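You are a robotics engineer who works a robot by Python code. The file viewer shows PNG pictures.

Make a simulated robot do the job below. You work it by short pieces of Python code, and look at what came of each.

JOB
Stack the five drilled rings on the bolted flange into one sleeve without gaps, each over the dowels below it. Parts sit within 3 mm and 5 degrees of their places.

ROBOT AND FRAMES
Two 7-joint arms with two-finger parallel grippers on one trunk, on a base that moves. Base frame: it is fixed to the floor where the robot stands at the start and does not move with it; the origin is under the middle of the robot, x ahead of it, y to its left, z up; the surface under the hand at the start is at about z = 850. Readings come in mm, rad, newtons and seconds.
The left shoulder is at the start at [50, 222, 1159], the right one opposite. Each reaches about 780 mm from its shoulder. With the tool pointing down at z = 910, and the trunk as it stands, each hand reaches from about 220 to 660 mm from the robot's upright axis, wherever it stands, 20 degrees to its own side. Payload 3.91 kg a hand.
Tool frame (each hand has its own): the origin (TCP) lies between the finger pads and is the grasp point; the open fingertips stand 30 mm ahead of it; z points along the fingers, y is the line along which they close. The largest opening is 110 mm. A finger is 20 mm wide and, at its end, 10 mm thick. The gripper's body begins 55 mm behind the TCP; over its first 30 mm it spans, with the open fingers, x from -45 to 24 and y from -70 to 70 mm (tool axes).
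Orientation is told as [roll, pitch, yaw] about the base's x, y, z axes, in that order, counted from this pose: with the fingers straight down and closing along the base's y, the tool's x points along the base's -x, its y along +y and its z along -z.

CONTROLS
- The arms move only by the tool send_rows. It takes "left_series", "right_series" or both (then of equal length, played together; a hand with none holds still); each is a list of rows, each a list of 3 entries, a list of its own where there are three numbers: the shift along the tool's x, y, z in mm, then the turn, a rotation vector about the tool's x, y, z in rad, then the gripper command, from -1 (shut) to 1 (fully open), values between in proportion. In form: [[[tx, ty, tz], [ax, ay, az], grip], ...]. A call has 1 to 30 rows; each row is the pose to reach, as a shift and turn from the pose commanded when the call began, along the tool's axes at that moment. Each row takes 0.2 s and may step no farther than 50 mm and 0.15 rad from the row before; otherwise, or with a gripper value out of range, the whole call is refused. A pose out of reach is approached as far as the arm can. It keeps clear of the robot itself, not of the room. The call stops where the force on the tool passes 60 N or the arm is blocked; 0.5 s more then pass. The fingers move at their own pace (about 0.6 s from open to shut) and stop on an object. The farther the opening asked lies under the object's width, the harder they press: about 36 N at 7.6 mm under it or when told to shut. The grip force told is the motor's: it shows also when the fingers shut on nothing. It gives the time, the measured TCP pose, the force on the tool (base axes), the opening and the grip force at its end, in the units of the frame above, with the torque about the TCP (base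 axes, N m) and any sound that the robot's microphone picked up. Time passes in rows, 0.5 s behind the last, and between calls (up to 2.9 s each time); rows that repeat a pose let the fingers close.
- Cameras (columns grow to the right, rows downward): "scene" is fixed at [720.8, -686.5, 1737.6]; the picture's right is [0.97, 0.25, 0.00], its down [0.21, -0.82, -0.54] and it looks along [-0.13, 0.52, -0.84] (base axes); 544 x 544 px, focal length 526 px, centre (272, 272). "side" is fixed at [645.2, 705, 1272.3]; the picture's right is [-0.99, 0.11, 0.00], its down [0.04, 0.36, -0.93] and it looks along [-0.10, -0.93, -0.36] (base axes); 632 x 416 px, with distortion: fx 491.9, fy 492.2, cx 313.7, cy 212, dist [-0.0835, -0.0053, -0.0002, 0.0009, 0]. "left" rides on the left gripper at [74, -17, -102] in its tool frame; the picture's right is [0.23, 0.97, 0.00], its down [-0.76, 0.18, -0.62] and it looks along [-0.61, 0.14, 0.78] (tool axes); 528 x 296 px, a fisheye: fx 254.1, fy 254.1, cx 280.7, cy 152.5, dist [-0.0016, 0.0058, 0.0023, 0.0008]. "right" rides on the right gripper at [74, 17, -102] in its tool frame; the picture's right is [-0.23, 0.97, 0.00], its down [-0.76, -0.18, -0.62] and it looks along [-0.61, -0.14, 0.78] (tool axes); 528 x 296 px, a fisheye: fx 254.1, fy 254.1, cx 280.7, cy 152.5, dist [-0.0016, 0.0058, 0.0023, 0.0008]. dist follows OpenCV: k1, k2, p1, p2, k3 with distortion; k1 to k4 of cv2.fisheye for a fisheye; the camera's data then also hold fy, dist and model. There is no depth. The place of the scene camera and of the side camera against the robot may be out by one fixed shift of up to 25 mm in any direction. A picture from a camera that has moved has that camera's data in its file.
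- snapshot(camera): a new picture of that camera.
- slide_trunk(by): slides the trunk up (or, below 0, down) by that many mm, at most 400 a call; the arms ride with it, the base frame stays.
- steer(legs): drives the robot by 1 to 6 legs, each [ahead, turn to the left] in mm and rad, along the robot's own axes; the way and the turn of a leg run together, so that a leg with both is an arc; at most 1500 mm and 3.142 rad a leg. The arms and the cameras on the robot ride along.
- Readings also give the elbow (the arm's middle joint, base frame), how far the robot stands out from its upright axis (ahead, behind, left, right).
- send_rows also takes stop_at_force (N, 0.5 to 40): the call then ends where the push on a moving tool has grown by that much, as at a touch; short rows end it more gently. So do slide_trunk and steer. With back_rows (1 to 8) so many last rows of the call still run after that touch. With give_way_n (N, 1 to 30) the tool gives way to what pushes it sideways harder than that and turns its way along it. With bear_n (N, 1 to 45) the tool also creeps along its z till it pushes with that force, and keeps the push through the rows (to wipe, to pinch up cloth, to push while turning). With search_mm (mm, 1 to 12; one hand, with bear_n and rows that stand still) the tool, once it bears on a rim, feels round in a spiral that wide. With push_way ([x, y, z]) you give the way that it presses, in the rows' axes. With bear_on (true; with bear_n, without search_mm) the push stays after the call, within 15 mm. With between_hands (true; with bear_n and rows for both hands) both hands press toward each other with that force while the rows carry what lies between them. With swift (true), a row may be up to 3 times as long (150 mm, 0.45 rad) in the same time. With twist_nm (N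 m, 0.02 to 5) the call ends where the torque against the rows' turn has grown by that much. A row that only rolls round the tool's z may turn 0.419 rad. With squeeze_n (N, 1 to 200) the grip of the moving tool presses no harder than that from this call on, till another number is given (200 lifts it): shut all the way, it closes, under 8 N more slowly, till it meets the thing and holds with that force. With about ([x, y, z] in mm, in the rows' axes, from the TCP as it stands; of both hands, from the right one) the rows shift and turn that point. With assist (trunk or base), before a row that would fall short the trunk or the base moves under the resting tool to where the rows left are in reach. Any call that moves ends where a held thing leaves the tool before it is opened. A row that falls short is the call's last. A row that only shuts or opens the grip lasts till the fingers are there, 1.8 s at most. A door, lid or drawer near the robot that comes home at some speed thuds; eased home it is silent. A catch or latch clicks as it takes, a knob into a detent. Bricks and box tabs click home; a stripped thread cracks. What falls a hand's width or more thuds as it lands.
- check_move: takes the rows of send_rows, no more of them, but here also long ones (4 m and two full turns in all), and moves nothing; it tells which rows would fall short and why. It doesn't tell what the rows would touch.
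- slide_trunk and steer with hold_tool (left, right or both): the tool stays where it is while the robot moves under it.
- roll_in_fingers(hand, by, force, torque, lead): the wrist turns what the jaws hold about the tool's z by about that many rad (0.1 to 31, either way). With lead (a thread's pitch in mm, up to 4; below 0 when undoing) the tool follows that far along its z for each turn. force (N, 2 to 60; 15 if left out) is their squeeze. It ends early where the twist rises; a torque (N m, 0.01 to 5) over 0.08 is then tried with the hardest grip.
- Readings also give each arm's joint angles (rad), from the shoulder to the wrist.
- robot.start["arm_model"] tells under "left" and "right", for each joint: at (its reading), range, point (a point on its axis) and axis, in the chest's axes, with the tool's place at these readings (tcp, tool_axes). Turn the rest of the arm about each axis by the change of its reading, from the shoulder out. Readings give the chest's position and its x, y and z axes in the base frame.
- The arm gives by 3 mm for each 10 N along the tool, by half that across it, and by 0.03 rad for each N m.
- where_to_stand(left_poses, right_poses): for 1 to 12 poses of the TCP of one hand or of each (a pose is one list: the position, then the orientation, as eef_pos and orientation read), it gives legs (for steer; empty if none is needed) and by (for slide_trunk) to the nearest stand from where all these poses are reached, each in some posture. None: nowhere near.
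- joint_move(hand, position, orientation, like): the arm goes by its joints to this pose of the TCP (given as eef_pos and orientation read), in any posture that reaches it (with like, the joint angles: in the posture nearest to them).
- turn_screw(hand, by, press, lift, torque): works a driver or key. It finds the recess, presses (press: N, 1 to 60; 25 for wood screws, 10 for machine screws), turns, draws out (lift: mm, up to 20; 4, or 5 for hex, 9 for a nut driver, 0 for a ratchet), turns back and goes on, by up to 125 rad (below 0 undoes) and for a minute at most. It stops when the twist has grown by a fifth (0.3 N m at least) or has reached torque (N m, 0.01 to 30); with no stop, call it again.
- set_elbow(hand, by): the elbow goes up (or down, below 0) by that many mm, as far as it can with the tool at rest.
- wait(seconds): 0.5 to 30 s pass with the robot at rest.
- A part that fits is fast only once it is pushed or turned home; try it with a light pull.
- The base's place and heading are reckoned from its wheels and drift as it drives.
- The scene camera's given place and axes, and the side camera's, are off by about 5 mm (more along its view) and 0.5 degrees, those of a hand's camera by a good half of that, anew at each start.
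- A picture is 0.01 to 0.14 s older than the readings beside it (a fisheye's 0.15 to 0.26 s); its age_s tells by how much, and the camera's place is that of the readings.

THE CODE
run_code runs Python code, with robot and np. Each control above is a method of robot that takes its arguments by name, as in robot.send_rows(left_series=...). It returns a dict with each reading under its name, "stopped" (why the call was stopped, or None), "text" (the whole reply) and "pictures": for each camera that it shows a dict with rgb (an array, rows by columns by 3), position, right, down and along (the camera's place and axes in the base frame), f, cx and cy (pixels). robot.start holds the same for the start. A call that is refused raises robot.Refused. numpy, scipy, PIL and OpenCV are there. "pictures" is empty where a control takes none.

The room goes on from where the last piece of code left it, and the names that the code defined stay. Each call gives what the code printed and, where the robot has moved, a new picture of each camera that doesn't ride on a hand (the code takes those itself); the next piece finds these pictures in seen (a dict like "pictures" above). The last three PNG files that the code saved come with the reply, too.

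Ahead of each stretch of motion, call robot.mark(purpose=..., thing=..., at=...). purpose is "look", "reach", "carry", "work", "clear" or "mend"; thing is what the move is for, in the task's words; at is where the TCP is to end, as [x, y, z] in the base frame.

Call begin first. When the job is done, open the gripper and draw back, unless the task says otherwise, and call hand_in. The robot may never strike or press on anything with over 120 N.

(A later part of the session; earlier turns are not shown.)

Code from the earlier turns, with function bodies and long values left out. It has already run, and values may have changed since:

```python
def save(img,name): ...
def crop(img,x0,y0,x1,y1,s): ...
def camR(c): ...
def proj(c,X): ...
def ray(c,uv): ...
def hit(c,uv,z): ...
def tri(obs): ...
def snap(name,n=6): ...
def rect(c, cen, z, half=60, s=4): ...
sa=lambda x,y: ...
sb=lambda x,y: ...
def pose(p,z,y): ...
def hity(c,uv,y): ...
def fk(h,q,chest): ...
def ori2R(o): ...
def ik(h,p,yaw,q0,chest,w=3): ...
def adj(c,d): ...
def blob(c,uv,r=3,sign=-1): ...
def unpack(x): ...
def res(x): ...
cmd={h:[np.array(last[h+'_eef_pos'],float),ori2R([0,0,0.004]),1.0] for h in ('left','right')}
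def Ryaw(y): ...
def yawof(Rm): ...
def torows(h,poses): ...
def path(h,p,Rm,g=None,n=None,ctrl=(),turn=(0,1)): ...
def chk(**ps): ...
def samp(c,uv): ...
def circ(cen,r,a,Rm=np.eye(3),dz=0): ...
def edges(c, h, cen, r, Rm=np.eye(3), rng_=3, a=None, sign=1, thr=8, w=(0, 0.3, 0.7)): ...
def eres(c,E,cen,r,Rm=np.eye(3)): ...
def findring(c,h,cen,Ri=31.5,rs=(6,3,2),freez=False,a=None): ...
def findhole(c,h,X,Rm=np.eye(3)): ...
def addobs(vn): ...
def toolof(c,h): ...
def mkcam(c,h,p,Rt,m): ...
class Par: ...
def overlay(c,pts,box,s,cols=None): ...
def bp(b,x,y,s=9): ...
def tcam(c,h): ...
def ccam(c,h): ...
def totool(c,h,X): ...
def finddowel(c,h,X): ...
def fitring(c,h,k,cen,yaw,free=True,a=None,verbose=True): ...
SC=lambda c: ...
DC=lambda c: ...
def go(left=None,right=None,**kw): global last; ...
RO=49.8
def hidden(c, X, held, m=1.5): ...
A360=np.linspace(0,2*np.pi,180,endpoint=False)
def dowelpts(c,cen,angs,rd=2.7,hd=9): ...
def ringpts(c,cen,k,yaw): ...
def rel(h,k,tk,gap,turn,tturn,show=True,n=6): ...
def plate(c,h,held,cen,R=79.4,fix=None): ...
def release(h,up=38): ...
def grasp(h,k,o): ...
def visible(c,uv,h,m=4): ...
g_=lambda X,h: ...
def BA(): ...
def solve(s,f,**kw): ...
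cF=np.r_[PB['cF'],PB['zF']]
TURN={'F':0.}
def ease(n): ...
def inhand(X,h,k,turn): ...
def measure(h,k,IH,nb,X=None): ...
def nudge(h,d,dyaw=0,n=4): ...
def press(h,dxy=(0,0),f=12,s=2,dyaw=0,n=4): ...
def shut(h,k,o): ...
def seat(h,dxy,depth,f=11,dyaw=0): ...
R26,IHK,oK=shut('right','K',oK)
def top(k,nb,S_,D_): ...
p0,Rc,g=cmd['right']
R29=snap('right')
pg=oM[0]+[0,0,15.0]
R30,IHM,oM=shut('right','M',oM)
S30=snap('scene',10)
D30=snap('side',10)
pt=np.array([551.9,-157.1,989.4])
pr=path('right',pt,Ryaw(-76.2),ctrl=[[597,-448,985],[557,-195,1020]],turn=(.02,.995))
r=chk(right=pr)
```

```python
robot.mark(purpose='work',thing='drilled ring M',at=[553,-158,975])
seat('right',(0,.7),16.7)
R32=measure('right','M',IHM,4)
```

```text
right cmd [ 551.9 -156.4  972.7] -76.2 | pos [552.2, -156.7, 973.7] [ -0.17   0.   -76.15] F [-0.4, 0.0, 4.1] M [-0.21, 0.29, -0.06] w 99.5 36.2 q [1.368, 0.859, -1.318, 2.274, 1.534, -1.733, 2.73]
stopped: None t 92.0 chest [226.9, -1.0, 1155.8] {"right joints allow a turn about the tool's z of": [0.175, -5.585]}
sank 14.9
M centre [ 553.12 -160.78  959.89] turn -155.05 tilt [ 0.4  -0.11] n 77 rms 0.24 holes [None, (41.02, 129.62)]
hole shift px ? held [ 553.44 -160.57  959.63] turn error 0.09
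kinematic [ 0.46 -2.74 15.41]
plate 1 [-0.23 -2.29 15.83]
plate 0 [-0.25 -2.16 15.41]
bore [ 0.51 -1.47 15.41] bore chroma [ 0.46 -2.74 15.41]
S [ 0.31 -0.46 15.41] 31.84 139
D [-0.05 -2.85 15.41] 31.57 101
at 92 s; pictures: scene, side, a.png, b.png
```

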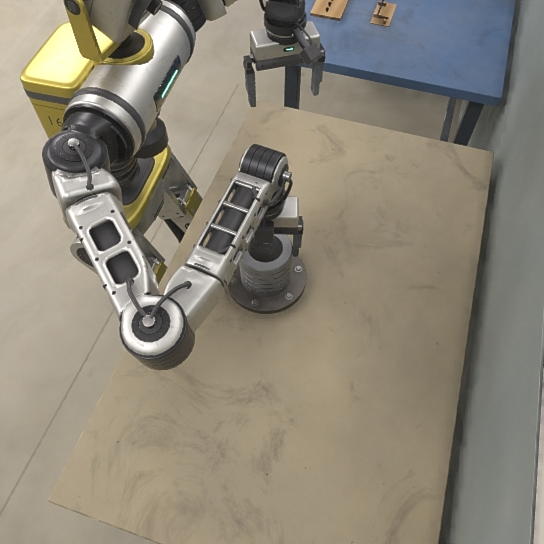

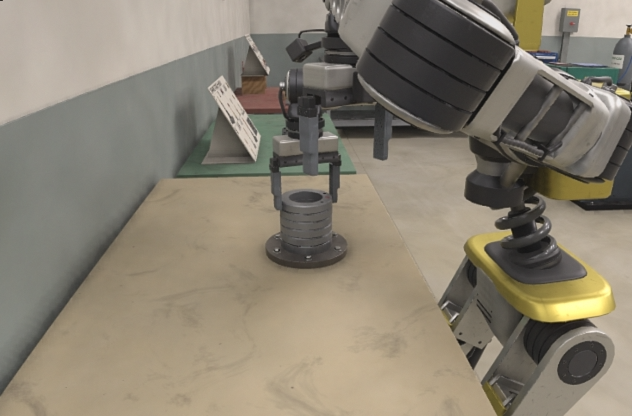

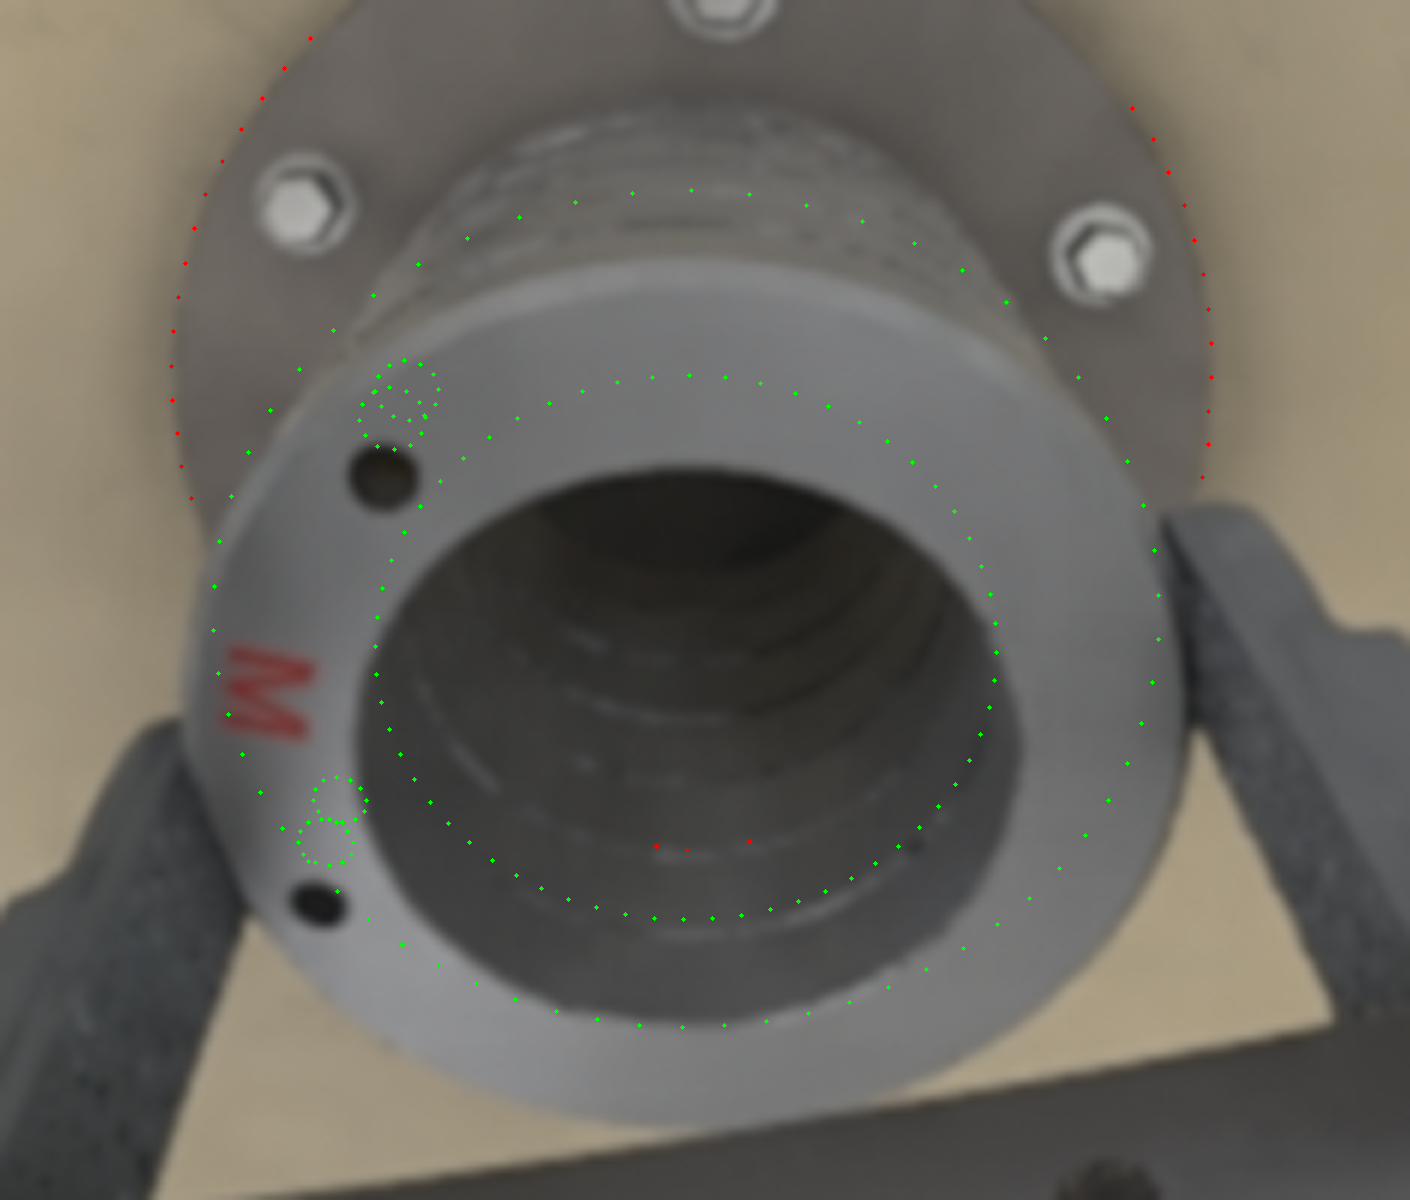

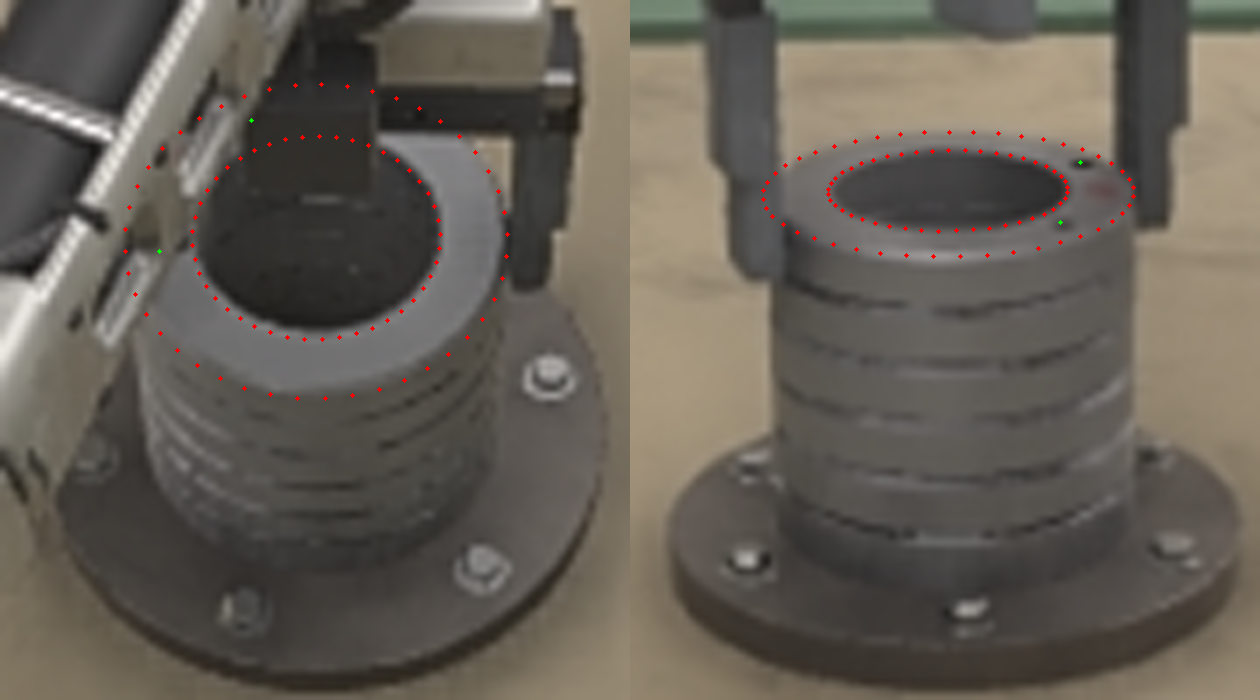

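```python
p0,Rc,g=cmd['right']
robot.mark(purpose='clear',thing='drilled ring M',at=[540,-390,1070])
rows=[(p0,Rc,1.)]+[(a,b,1.) for a,b,_ in path('right',[540,-390,1070],Rc,ctrl=[p0+[0,0,40],p0+[0,0,80],[546,-270,1070]])]
r=chk(right=rows); assert 'fall short' not in r['text']
go(right=rows)
S33=snap('scene',10); D33=snap('side',10); top('M',5,S33,D33)
cD=DC(D33); a=A360[(A360>.2)&(A360<2.8)][::6]
save(overlay(D33,[np.concatenate([proj(cD,circ(cF+[0,0,16*i],RO,a)) for i in range(5)])],(260,175,355,275),10),'a.png')
```

```text
every row is in reach
right cmd [ 540. -390. 1070.] -76.2 | pos [540.1, -390.4, 1069.3] [ -0.06   0.   -76.15] F [-0.7, 0.5, -0.4] M [0.0, 0.0, 0.03] w 110.0 0.1 q [1.51, 1.56, -1.131, 2.089, 1.765, -1.897, 1.894]
stopped: None t 95.8 chest [227.1, -1.0, 1155.8] {"right joints allow a turn about the tool's z of": [1.047, -4.887]}
M by scene [ 0.43 -0.97 -0.69] 31.73187106017168 90
 holes [[0.39, -1.44, 0.0], [0.37, -1.12, 0.0]]
 by side [ 0.14 -0.6  -0.69] 31.46175853441975 101
at 96 s; pictures: scene, side, b.png, a.png
```

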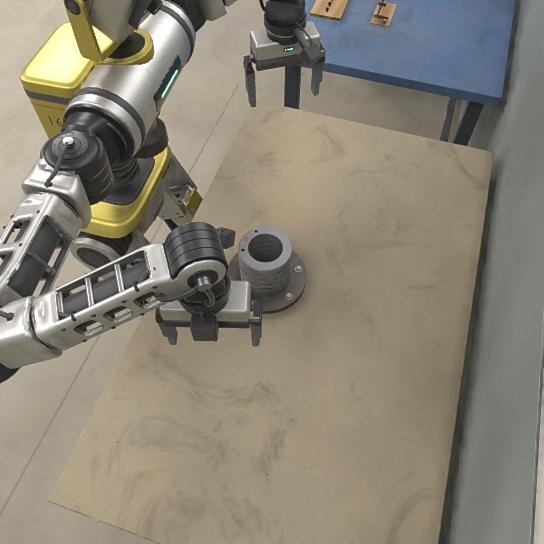

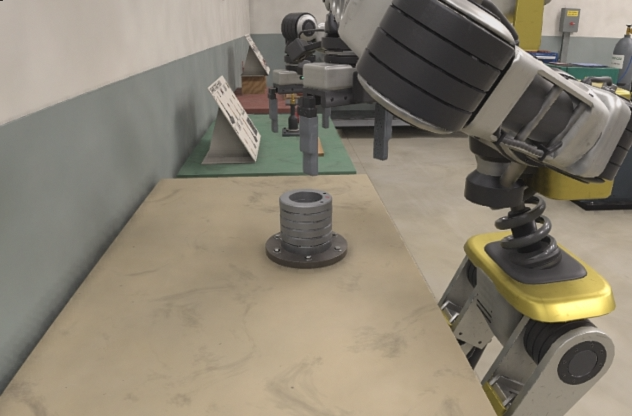

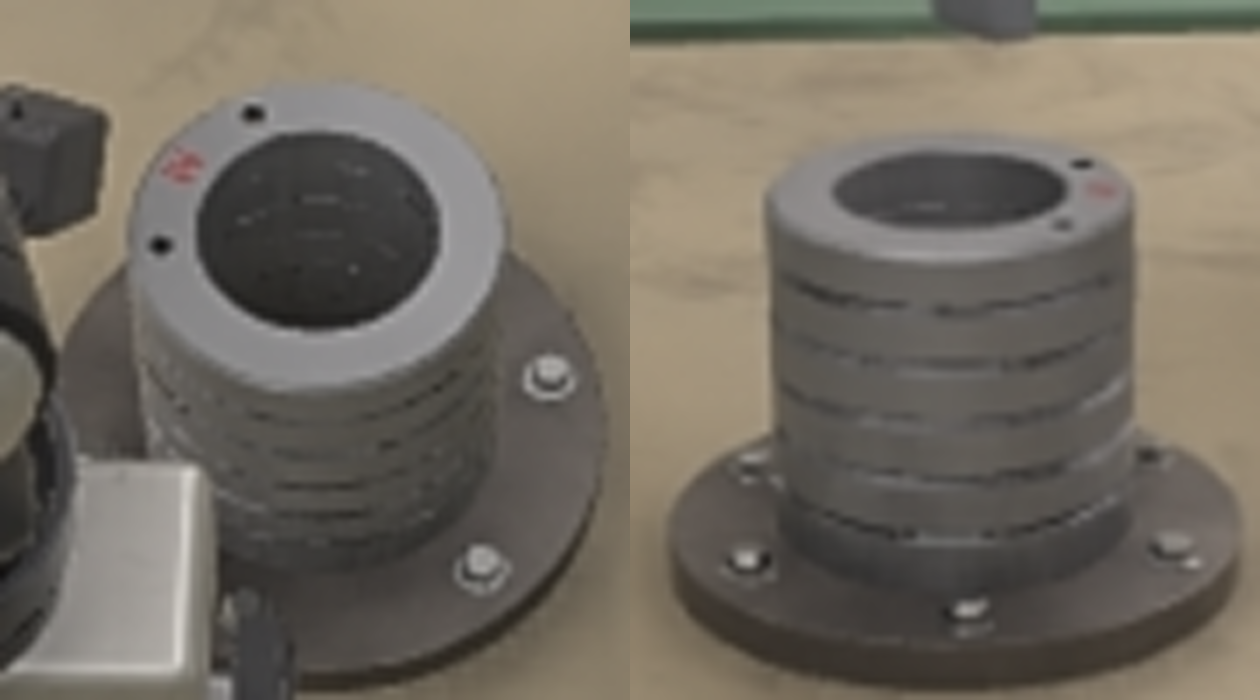

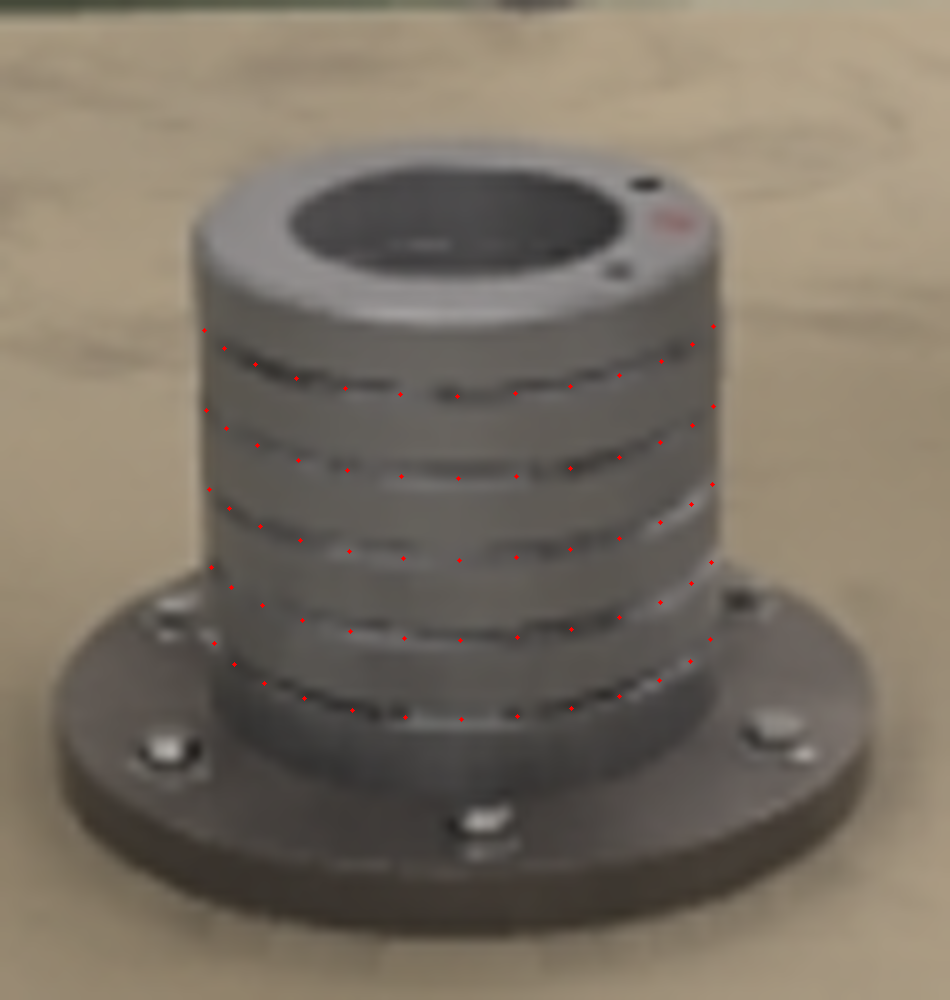

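Request:
hand_in()

```text
Handed in.
```

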